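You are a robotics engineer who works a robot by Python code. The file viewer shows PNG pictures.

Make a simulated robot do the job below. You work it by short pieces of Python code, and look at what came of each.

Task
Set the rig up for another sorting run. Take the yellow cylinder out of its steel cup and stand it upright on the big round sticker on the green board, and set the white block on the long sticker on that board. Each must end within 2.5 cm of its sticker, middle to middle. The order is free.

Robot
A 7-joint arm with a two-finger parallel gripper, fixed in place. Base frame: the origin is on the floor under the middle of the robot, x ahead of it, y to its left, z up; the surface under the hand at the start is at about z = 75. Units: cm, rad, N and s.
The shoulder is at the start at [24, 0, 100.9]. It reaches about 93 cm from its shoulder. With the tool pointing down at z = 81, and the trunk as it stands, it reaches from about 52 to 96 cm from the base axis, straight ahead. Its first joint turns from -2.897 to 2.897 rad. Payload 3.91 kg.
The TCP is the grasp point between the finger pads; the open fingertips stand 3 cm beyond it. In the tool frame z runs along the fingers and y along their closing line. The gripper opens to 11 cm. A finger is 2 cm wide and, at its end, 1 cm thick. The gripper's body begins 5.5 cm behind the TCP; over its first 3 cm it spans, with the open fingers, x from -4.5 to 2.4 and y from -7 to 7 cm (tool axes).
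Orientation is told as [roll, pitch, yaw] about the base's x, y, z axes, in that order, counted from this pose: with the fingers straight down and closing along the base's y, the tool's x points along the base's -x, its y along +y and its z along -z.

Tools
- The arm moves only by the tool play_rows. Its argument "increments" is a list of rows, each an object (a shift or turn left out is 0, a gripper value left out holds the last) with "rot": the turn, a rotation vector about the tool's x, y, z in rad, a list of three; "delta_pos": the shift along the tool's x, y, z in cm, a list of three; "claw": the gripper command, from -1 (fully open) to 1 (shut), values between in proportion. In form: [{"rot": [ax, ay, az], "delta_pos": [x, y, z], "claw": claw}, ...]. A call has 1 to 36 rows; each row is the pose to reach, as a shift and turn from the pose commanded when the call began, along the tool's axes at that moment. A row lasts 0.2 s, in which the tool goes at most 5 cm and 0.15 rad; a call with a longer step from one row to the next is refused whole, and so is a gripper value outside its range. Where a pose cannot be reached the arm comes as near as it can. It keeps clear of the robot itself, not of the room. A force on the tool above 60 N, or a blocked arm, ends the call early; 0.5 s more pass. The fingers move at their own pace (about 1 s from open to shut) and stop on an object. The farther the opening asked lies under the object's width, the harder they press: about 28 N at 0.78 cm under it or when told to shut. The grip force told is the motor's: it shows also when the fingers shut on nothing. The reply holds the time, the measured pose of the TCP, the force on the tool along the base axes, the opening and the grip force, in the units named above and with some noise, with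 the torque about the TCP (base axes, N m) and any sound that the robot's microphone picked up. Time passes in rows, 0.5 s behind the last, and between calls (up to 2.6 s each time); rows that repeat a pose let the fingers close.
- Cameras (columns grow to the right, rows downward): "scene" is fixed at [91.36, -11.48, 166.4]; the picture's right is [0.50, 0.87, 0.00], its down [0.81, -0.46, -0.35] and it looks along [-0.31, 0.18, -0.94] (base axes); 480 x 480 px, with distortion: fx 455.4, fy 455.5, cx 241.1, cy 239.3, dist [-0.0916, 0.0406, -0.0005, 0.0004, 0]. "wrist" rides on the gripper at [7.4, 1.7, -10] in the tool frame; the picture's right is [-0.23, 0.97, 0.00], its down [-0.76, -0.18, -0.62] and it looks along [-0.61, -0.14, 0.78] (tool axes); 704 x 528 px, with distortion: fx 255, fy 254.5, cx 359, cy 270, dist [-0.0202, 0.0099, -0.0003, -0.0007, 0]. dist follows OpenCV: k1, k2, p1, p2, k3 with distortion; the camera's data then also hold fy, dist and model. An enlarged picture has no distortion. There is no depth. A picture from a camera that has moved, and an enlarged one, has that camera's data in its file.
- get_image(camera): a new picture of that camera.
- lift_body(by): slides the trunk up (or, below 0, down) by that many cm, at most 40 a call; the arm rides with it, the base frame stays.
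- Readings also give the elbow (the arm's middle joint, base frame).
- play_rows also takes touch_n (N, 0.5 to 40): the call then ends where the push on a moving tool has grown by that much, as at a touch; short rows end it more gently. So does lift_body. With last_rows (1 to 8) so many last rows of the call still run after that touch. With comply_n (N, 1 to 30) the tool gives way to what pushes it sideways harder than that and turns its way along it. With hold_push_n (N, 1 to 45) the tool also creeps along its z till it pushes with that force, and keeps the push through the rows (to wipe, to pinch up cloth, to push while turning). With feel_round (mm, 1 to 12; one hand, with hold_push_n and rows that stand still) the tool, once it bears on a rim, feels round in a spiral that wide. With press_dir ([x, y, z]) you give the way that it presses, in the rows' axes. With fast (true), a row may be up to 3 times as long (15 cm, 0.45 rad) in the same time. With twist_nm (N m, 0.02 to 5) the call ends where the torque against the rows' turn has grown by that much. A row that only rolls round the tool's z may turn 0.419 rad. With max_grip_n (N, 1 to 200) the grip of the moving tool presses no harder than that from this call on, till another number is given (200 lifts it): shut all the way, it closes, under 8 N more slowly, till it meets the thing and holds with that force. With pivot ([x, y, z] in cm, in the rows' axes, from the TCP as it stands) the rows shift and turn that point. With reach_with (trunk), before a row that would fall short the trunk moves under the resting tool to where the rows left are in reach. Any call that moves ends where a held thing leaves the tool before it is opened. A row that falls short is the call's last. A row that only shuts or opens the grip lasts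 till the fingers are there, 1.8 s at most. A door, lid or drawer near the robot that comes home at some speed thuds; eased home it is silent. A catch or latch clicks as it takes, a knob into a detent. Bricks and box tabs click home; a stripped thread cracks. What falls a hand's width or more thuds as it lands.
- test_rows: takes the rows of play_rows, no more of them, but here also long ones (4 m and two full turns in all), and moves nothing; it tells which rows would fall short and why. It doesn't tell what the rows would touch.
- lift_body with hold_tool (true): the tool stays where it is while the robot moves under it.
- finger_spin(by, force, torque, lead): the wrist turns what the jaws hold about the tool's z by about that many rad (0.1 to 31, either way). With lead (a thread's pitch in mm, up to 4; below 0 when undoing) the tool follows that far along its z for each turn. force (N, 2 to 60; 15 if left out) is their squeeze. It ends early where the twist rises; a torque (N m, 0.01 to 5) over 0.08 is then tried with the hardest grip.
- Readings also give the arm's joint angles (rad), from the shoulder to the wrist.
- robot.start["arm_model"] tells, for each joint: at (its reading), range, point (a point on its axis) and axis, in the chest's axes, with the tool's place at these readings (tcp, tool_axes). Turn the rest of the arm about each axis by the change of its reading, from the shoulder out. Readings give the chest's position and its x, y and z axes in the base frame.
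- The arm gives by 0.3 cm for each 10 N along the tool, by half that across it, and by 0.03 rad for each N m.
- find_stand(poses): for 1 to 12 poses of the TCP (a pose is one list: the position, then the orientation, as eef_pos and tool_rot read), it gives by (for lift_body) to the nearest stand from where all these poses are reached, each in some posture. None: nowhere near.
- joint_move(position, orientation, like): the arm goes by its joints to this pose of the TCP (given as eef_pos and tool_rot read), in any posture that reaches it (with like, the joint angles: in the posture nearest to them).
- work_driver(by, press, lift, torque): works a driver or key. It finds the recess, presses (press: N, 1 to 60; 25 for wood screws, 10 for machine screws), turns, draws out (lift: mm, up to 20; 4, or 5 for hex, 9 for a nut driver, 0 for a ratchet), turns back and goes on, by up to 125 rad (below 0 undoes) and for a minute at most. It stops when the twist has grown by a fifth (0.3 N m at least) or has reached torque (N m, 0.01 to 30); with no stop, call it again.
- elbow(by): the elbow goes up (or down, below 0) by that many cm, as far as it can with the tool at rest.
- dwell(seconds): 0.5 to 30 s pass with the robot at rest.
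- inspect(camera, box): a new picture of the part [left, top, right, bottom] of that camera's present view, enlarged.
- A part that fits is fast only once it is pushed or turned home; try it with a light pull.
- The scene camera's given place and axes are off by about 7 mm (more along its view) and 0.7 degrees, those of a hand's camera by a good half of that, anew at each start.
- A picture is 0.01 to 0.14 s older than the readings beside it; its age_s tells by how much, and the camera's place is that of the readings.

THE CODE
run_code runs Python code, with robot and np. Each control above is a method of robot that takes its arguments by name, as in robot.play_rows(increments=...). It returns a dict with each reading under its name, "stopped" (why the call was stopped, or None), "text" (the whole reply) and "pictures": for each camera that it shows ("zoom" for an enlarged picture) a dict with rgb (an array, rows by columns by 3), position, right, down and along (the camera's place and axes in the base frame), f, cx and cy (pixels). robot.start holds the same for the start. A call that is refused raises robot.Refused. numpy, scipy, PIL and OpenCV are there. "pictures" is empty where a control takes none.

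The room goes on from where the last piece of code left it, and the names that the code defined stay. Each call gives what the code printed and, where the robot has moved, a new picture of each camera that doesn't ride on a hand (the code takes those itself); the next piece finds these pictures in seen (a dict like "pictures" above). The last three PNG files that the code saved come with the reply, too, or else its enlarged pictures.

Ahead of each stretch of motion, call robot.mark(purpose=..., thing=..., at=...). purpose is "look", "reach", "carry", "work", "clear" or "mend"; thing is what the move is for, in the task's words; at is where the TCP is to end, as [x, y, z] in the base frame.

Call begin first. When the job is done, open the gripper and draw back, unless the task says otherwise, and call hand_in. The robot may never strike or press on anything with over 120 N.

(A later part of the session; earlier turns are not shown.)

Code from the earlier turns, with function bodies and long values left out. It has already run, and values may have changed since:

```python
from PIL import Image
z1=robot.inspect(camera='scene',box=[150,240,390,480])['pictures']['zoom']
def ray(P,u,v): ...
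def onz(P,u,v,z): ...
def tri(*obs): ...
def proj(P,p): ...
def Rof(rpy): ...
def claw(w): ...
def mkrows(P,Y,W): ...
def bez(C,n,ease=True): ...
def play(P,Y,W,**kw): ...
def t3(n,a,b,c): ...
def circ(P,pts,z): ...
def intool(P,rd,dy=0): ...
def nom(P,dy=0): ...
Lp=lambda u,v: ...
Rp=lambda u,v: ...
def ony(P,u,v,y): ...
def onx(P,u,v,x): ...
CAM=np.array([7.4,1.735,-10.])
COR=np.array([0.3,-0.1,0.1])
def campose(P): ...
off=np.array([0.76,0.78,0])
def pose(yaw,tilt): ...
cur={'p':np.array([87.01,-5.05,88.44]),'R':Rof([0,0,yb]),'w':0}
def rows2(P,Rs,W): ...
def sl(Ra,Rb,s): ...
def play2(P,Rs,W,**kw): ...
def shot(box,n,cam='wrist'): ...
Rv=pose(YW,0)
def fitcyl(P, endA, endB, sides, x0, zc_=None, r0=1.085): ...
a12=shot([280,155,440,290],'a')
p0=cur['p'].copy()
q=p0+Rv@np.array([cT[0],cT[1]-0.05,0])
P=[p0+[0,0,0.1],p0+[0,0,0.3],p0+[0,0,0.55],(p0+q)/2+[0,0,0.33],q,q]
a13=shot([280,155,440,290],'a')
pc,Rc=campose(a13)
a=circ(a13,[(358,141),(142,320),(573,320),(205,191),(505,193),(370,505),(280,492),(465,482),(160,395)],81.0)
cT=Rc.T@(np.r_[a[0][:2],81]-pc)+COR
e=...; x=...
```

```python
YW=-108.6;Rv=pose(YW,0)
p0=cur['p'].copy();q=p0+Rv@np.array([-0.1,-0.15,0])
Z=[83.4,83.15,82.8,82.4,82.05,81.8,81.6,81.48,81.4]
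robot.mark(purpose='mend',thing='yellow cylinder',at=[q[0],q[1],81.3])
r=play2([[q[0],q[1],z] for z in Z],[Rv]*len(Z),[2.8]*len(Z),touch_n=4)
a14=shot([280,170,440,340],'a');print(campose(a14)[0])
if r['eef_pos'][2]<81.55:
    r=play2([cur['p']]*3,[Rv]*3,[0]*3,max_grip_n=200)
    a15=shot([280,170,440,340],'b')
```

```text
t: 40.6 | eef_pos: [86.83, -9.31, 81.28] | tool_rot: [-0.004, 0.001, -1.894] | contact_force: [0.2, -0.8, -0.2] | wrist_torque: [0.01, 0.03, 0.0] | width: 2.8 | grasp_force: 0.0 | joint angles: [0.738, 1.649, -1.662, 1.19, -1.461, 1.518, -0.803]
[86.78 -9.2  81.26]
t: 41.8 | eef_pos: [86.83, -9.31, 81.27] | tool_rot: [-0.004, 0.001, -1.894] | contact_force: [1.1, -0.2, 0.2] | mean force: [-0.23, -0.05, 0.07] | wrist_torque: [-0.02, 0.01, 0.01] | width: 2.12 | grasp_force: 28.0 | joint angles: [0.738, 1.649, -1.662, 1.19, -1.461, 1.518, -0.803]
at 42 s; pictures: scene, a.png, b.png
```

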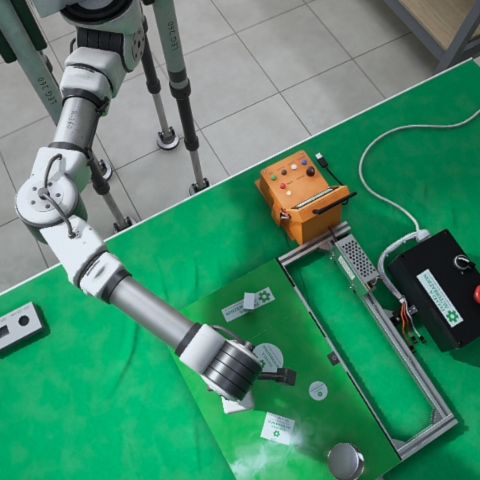

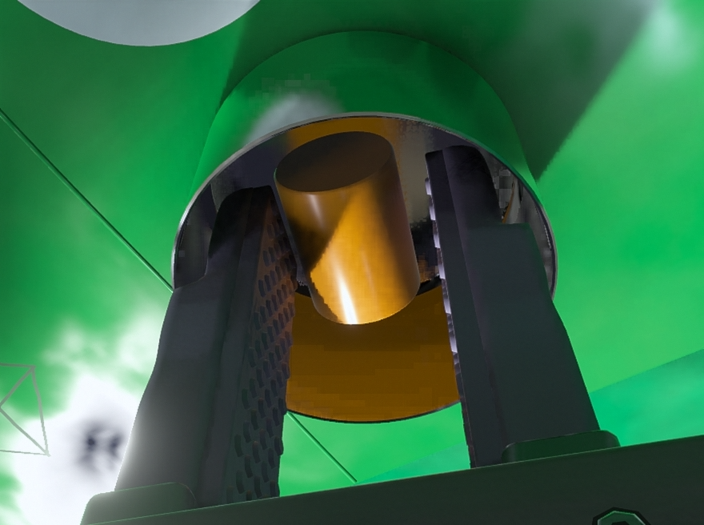

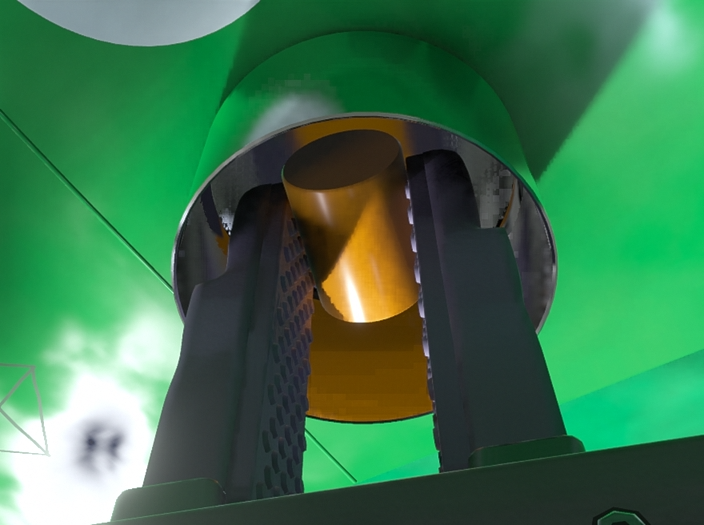

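```python
p0=cur['p'].copy()
robot.mark(purpose='mend',thing='yellow cylinder',at=(p0+[0,0,1.2]).tolist())
r=play2([p0+[0,0,z] for z in (0.2,0.6,1.0,1.2)],[Rv]*4,[0]*4)
a16=shot([280,170,440,340],'a')
d=robot.dwell(seconds=1.5);print(d['text'])
a17=shot([280,170,440,340],'b')
print([onz(z1,*q,77.3)+off for q in ((250,35),(362,225),(470,395),(333,295),(305,128))])
```

```text
t: 43.0 | eef_pos: [86.72, -9.25, 82.54] | tool_rot: [-0.004, 0.001, -1.894] | contact_force: [1.1, 0.5, 0.3] | wrist_torque: [0.02, -0.02, 0.01] | width: 2.12 | grasp_force: 28.1 | joint angles: [0.738, 1.665, -1.653, 1.187, -1.45, 1.534, -0.805]
t: 44.5
eef_pos: [86.71, -9.25, 82.52]
tool_rot: [-0.004, 0.001, -1.894]
contact_force: [0.0, 0.6, -1.0]
mean force: [-0.02, 0.26, -0.08]
wrist_torque: [0.0, 0.0, -0.02]
width: 2.12
grasp_force: 28.0
joint angles: [0.738, 1.665, -1.653, 1.187, -1.45, 1.534, -0.805]
elbow: [53.03, -21.59, 103.92]
trunk travel left (down, up): [-52.4, 15.8]
chest position: [14.05, -0.0, 100.94]
chest axes: [[1.0, 0.0, 0.0], [0.0, 1.0, 0.0], [0.0, 0.0, 1.0]]
[array([70.11, 10.23, 77.3 ]), array([92.4 ,  9.56, 77.3 ]), array([110.08,   9.67,  77.3 ]), array([96.46,  3.5 , 77.3 ]), array([81.46,  9.91, 77.3 ])]
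at 45 s; pictures: scene, a.png, b.png
```

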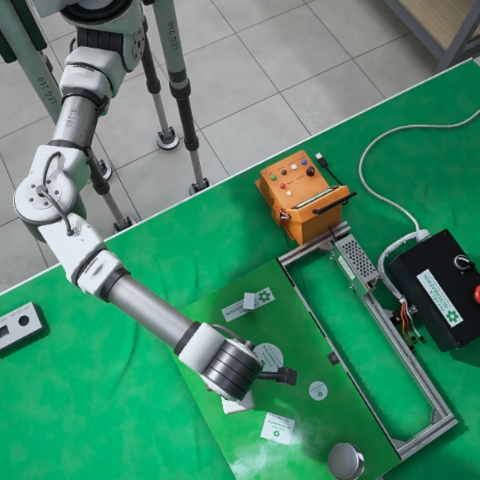

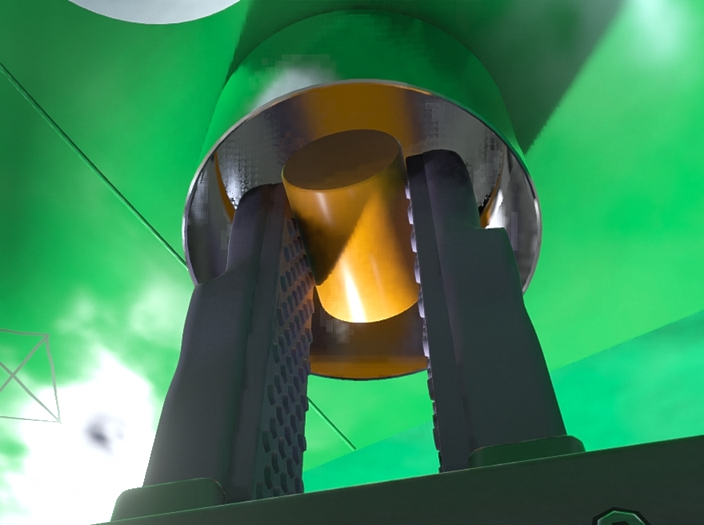

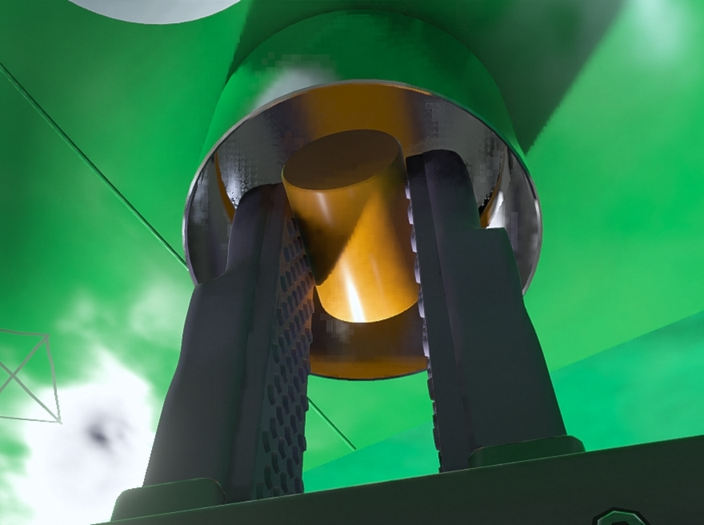

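```python
R9=pose(-90,0);p0=cur['p'].copy();e=np.array([87.5,5.0,81.7])
K=np.array([-1.,0,3])
Rt=pose(-90,45);Rf=pose(-90,-45)
print(robot.test_rows(increments=rows2([e,np.array([87.5,4.5,77.5])-Rt@K,[87.2,2,84],np.array([86.85,-2,79.2])-Rf@K],[R9,Rt,R9,Rf],[0]*4))['text'])
P,s=bez([p0,p0+[0,0,5],p0+[0,0,6.5],e+[0,-1,5],e+[0,0,3],e],18)
print(P[:9])
robot.mark(purpose='mend',thing='yellow cylinder',at=[87.5,5.0,80.9])
r=play2(P,sl(Rv,R9,(s-0.15)/0.8),[0]*18)
if not r['stopped']:
    Z=[81.45,81.25,81.1,80.98,80.87,80.77,80.67,80.57]
    r=play2([[e[0],e[1],z] for z in Z],[R9]*len(Z),[0]*len(Z),touch_n=3)
a18=shot([280,170,440,340],'a');print(cur['p'],campose(a18)[0])
w18=robot.get_image(camera='wrist')['pictures']['wrist'];Image.fromarray(w18['rgb']).save('c.png')
```

```text
every row is in reach
[[86.92 -9.18 82.75]
 [86.92 -9.18 83.2 ]
 [86.92 -9.15 83.94]
 [86.93 -9.03 84.93]
 [86.95 -8.54 86.05]
 [87.   -7.4  86.87]
 [87.06 -5.86 87.21]
 [87.13 -4.18 87.21]
 [87.21 -2.46 87.  ]]
t: 48.5 | eef_pos: [87.53, 4.92, 81.54] | tool_rot: [-0.002, 0.0, -1.577] | contact_force: [0.7, 0.1, -0.1] | wrist_torque: [0.05, -0.02, 0.0] | width: 2.12 | grasp_force: 27.7 | joint angles: [0.511, 1.651, -1.656, 1.183, -1.463, 1.522, -0.899]
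t: 50.4 | eef_pos: [87.41, 4.97, 80.93] | tool_rot: [-0.002, 0.0, -1.577] | contact_force: [0.7, -0.4, -0.2] | wrist_torque: [-0.02, 0.0, 0.01] | width: 2.12 | grasp_force: 28.0 | joint angles: [0.513, 1.642, -1.663, 1.185, -1.468, 1.513, -0.899] | stopped in row 7: the force on the tool changed by as much as was asked; the commanded pose now lies on the row's line, as far along as the tool got
[87.5   5.   80.93] [87.54  4.88 80.87]
at 50 s; pictures: scene, a.png, c.png
```

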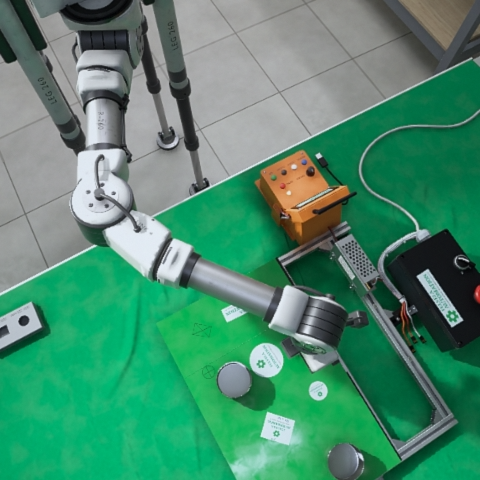

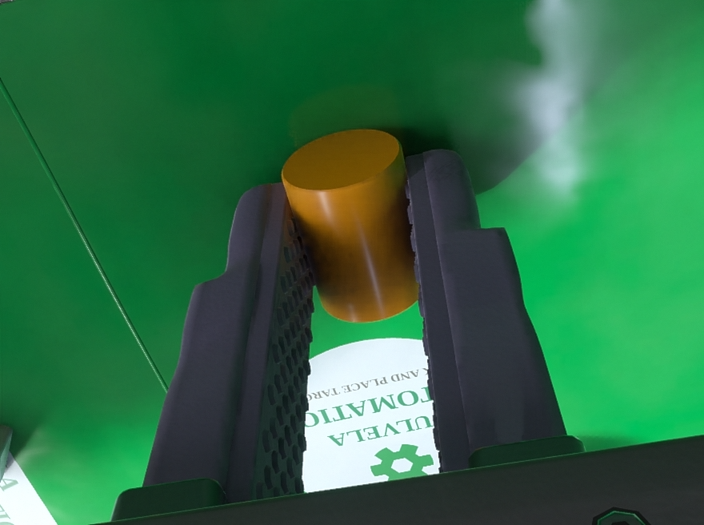

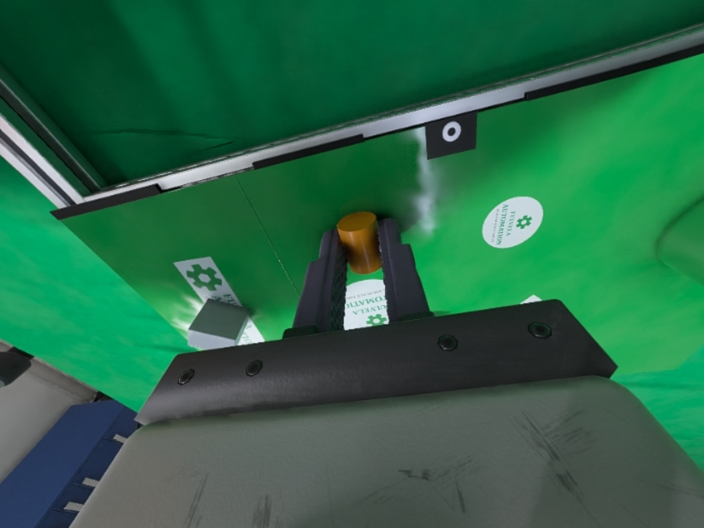

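```python
K0=cur['p']+R9@K;K1=np.array([87.5,4.45,77.7])
robot.mark(purpose='mend',thing='yellow cylinder',at=(K1-Rt@K).tolist())
r=play2([cur['p']],[R9],[2.9])
a19=shot([280,170,440,340],'a')
n=12;s=(1-np.cos(np.pi*np.arange(1,n+1)/n))/2
Rs=sl(R9,Rt,s);P=[K0+(K1-K0)*np.array([1,si,si**3])+[0,0,0.15*np.sin(np.pi*si)]-R@K for si,R in zip(s,Rs)]
r=play2(P,Rs,[2.9]*n,touch_n=6)
a20=shot([280,160,440,330],'b');print(cur['p'],campose(a20)[0])
```

```text
t: 51.0 | eef_pos: [87.41, 4.97, 80.93] | tool_rot: [-0.002, 0.0, -1.577] | contact_force: [0.2, -1.2, 0.1] | mean force: [-0.07, 0.22, -0.17] | wrist_torque: [0.0, 0.03, 0.0] | width: 2.87 | grasp_force: 0.0 | joint angles: [0.513, 1.642, -1.663, 1.185, -1.468, 1.513, -0.899]
t: 53.9 | eef_pos: [87.3, 2.97, 80.52] | tool_rot: [0.0, 0.784, -1.572] | contact_force: [0.2, 0.4, 0.5] | wrist_torque: [-0.02, -0.04, -0.02] | width: 2.87 | grasp_force: 0.2 | joint angles: [0.731, 1.335, -1.367, 1.127, -1.133, 1.377, -1.255]
[87.5   3.04 80.53] [87.47  3.02 80.4 ]
at 54 s; pictures: scene, a.png, b.png
```

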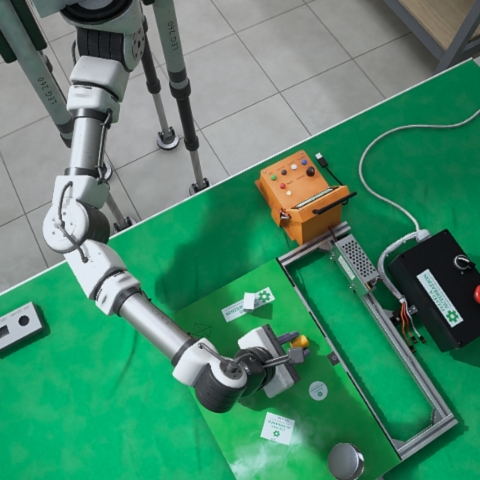

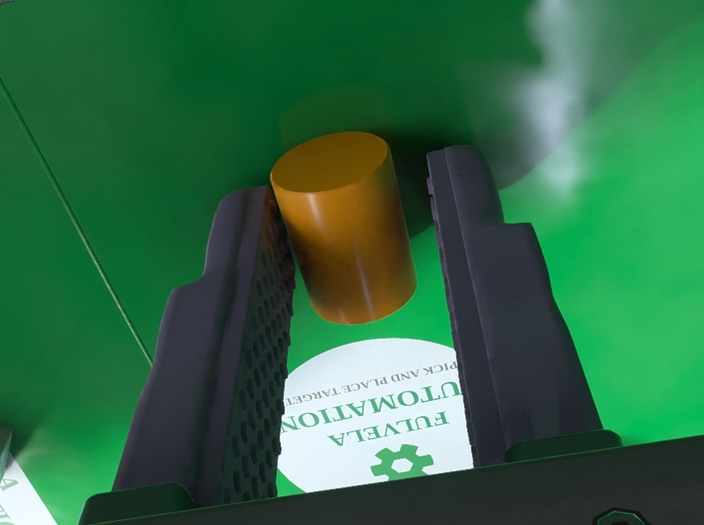

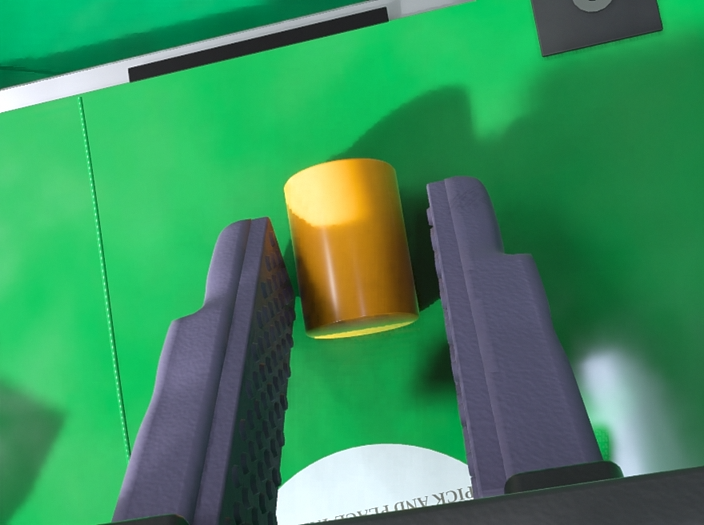

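```python
r=play2([cur['p']],[Rt],[0])
a21=shot([280,160,440,330],'a')
pc,Rc=campose(a20)
x,e=fitcyl(a20,[(284,186),(350,158),(394,168),(315,165)],[(418,317),(360,318),(306,331),(360,335)],[(293,250),(301,300),(403,220),(412,280)],[87.3,5,78.4,1.57,2.95],78.47);cT=Rc.T@(x[:3]-pc)+COR;print(x,np.degrees(x[3]),e,cT)
print('by plan',Rt.T@(np.array([87.5,4.94,78.42])-cur['p']))
# upright pose on the round sticker
cT=np.array([-0.13,0,2.8]);cf=np.array([86.85,-2.02,77.3+1.47]);print(cf-Rf@cT,'cam',cf-Rf@cT+Rf@CAM)
c0=cur['p']+Rt@cT
C,s=bez([c0,c0+[0,0,4],cf+[0,0,4.5],cf+[0,0,0.8]],22)
Rs=sl(Rt,Rf,np.clip((s-0.04)/0.92,0,1));P=[c-R@cT for c,R in zip(C,Rs)]
print(min(min((p+R@np.array([sx,0,3]))[2] for sx in(-1,1)) for p,R in zip(P,Rs)))
print(robot.test_rows(increments=rows2(P,Rs,[0]*22))['text'])
```

```text
t: 54.6 | eef_pos: [87.3, 2.97, 80.52] | tool_rot: [0.0, 0.784, -1.572] | contact_force: [0.2, -0.3, 0.7] | mean force: [0.35, 0.03, 0.01] | wrist_torque: [-0.04, 0.02, 0.01] | width: 2.07 | grasp_force: 27.9 | joint angles: [0.733, 1.335, -1.367, 1.127, -1.133, 1.375, -1.255]
[87.46  4.6  78.47  1.55  2.85] 88.85723885382978 0.050206343037826784 [ 0.05 -0.1   2.59]
by plan [-0.14  0.    2.84]
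[86.85  0.05 80.66] cam [88.58 12.36 82.5 ]
77.7518063715424
every row is in reach
at 55 s; pictures: scene, a.png
```

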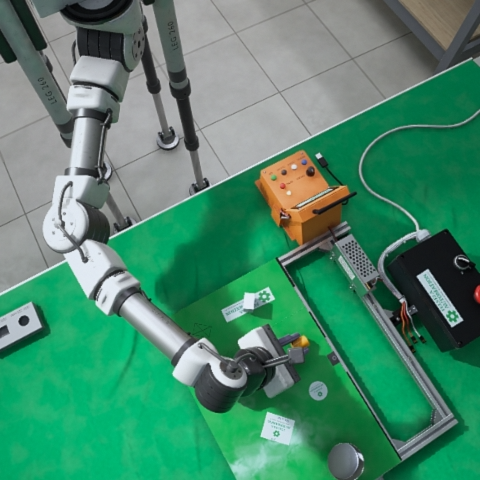

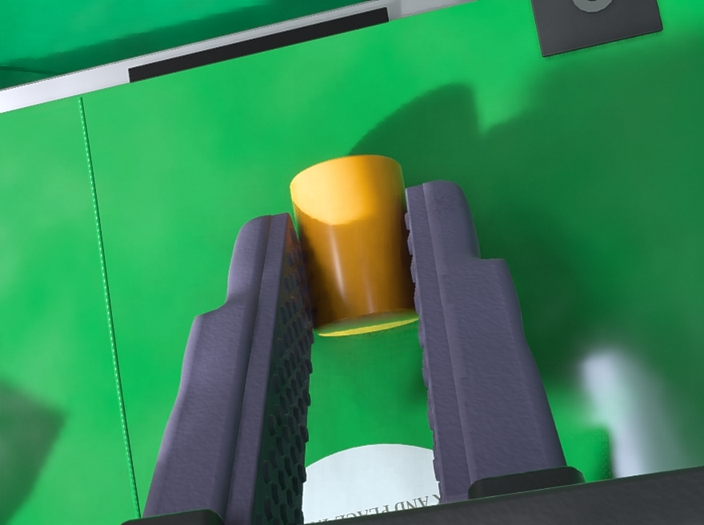

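```python
robot.mark(purpose='carry',thing='yellow cylinder',at=(cf-Rf@cT).tolist())
r=play2(P,Rs,[0]*22)
a22=shot([280,160,440,330],'a');print(cur['p'],campose(a22)[0])
w22=robot.get_image(camera='wrist')['pictures']['wrist'];Image.fromarray(w22['rgb']).save('c.png')
s22=shot([210,325,300,415],'b','scene')
```

```text
t: 59.3 | eef_pos: [86.85, -0.1, 81.33] | tool_rot: [-0.004, -0.787, -1.571] | contact_force: [-0.2, -0.1, -0.6] | wrist_torque: [0.0, -0.03, -0.01] | width: 2.07 | grasp_force: 27.7 | joint angles: [0.274, 1.752, -2.026, 1.124, -1.756, 1.812, -0.801]
[86.85  0.05 81.46] [86.91  0.2  81.35]
at 59 s; pictures: scene, a.png, c.png, b.png
```

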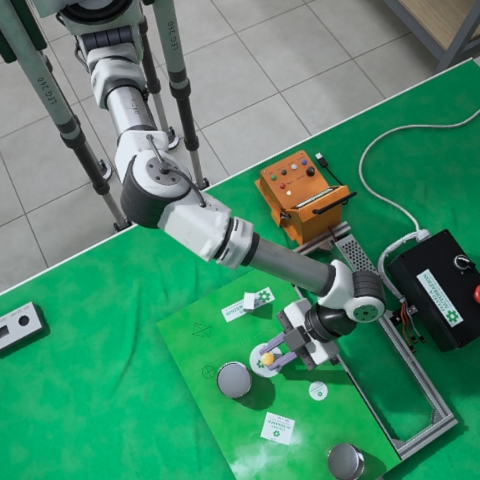

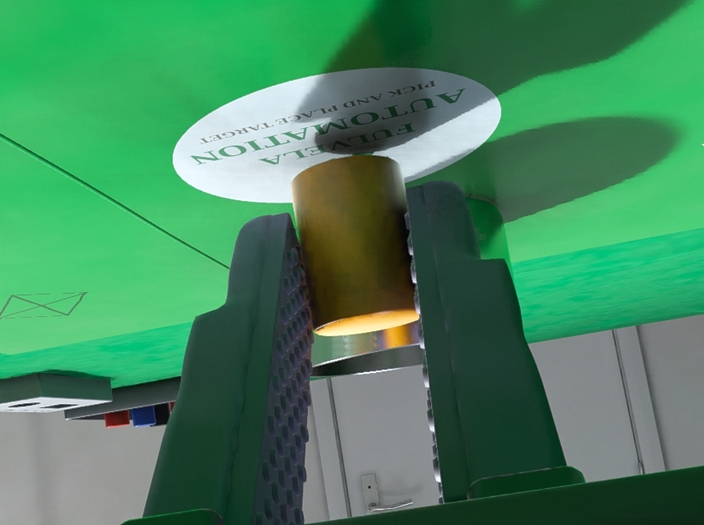

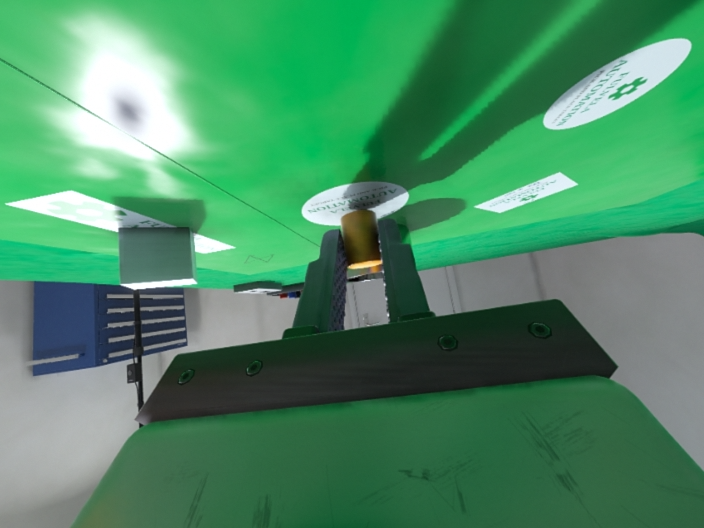

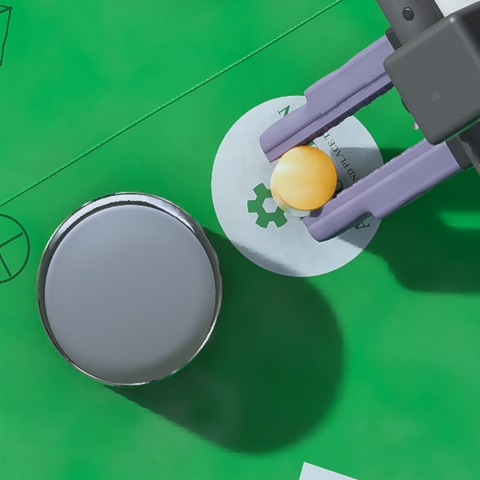

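```python
p0=cur['p'].copy()
Z=[81.2,81.0,80.85,80.73,80.62,80.52,80.42,80.32,80.22]
r=play2([[p0[0],p0[1]-0.05,z] for z in Z],[Rf]*len(Z),[0]*len(Z),touch_n=3)
a23=shot([280,160,440,330],'a');print(cur['p'],campose(a23)[0])
```

```text
t: 61.1 | eef_pos: [86.83, 0.04, 80.73] | tool_rot: [-0.004, -0.786, -1.569] | contact_force: [0.0, 0.3, 0.6] | wrist_torque: [-0.04, -0.02, -0.02] | width: 2.07 | grasp_force: 27.6 | joint angles: [0.272, 1.744, -2.032, 1.122, -1.759, 1.805, -0.796] | stopped in row 6: the force on the tool changed by as much as was asked; the commanded pose now lies on the row's line, as far along as the tool got
[86.85  0.   80.73] [86.72  0.17 80.94]
at 61 s; pictures: scene, a.png
```

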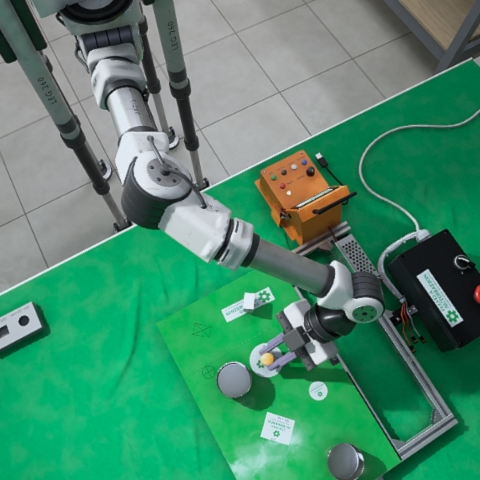

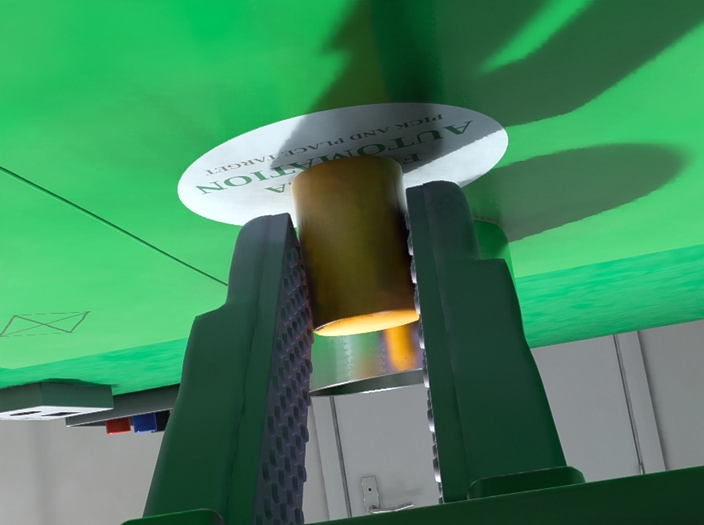

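```python
p0=cur['p'].copy();e=p0+np.array([0,9,13])
robot.mark(purpose='clear',thing='yellow cylinder',at=e.tolist())
r=play2([p0],[Rf],[4.5])
assert r['width']>4
P,s=bez([p0,p0-Rf[:,2]*7,e],10)
r=play2(P,[Rf]*10,4.5+6.5*s)
sf=shot([205,270,315,410],'a','scene')
wf=robot.get_image(camera='wrist')['pictures']['wrist'];Image.fromarray(wf['rgb']).save('c.png')
wzf=shot([170,190,440,320],'b')
```

```text
t: 62.0 | eef_pos: [86.83, 0.04, 80.73] | tool_rot: [-0.004, -0.786, -1.569] | contact_force: [-0.1, 1.0, -0.1] | mean force: [-0.15, -0.25, 0.19] | wrist_torque: [0.01, 0.01, 0.01] | width: 4.46 | grasp_force: 0.0 | joint angles: [0.272, 1.744, -2.032, 1.122, -1.759, 1.805, -0.796]
t: 64.3 | eef_pos: [86.62, 9.05, 93.78] | tool_rot: [-0.001, -0.782, -1.572] | contact_force: [0.8, 0.8, -0.1] | wrist_torque: [0.03, -0.02, 0.02] | width: 10.89 | grasp_force: 0.1 | joint angles: [0.072, 1.892, -1.986, 0.935, -1.651, 1.983, -0.897]
at 64 s; pictures: scene, a.png, c.png, b.png
```

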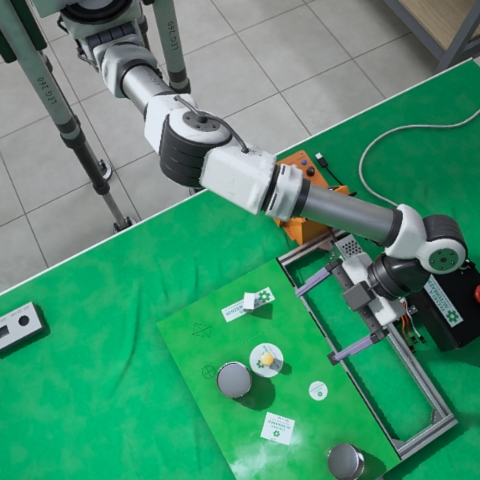

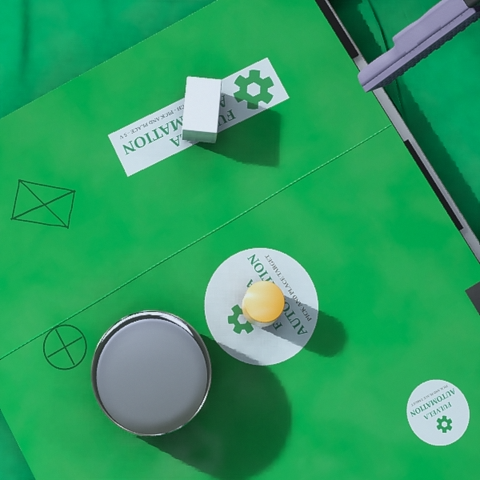

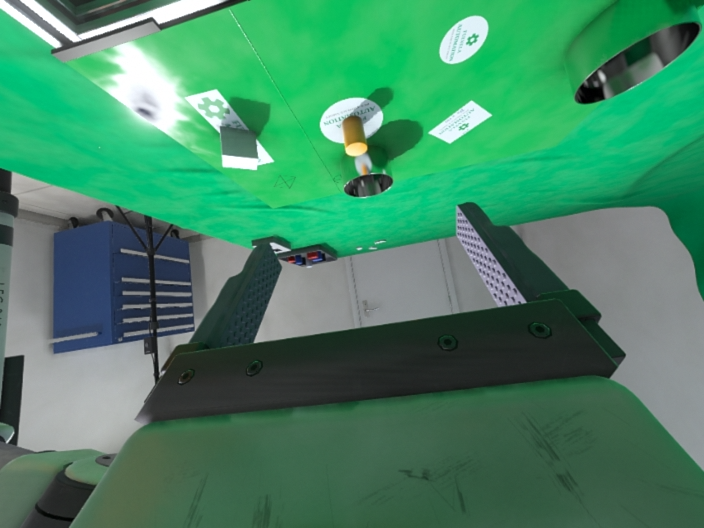

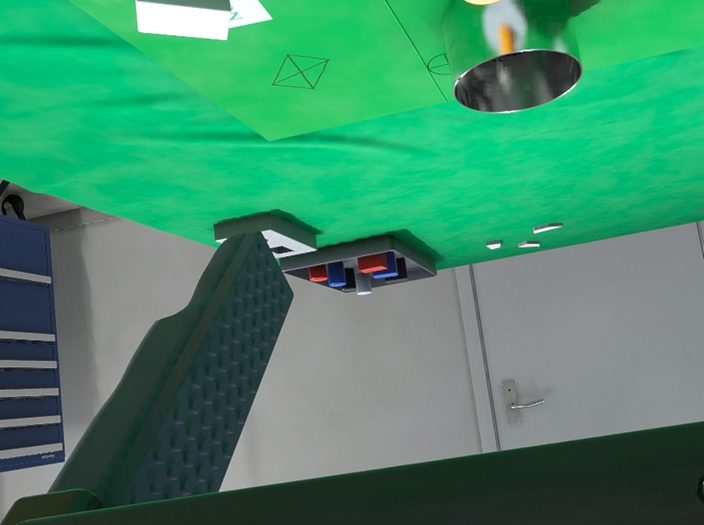

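```python
m=lambda Q,z:np.mean([onz(sf,*q,z) for q in Q],0)[:2]
print('block',np.linalg.norm(m([(187,76),(221,79),(217,133),(182,129)],80.3)-m([(108,135),(128,177),(290,97),(268,57)],77.3)))
print('cyl',np.linalg.norm(m([(264,301)],80.25)-m([(262,307)],77.3)))
print('cup shift',circ(sf,[(91,372),(212,372),(151,310),(152,436)],80.9)[0][:2]-[86.34,-9.98])
```

```text
block 0.10610694506597133
cyl 0.052193749831012395
cup shift [-0.08 -0.05]
at 64 s; pictures: none, as the robot has not moved
```

Request:
hand_in()

```text
Handed in.
```

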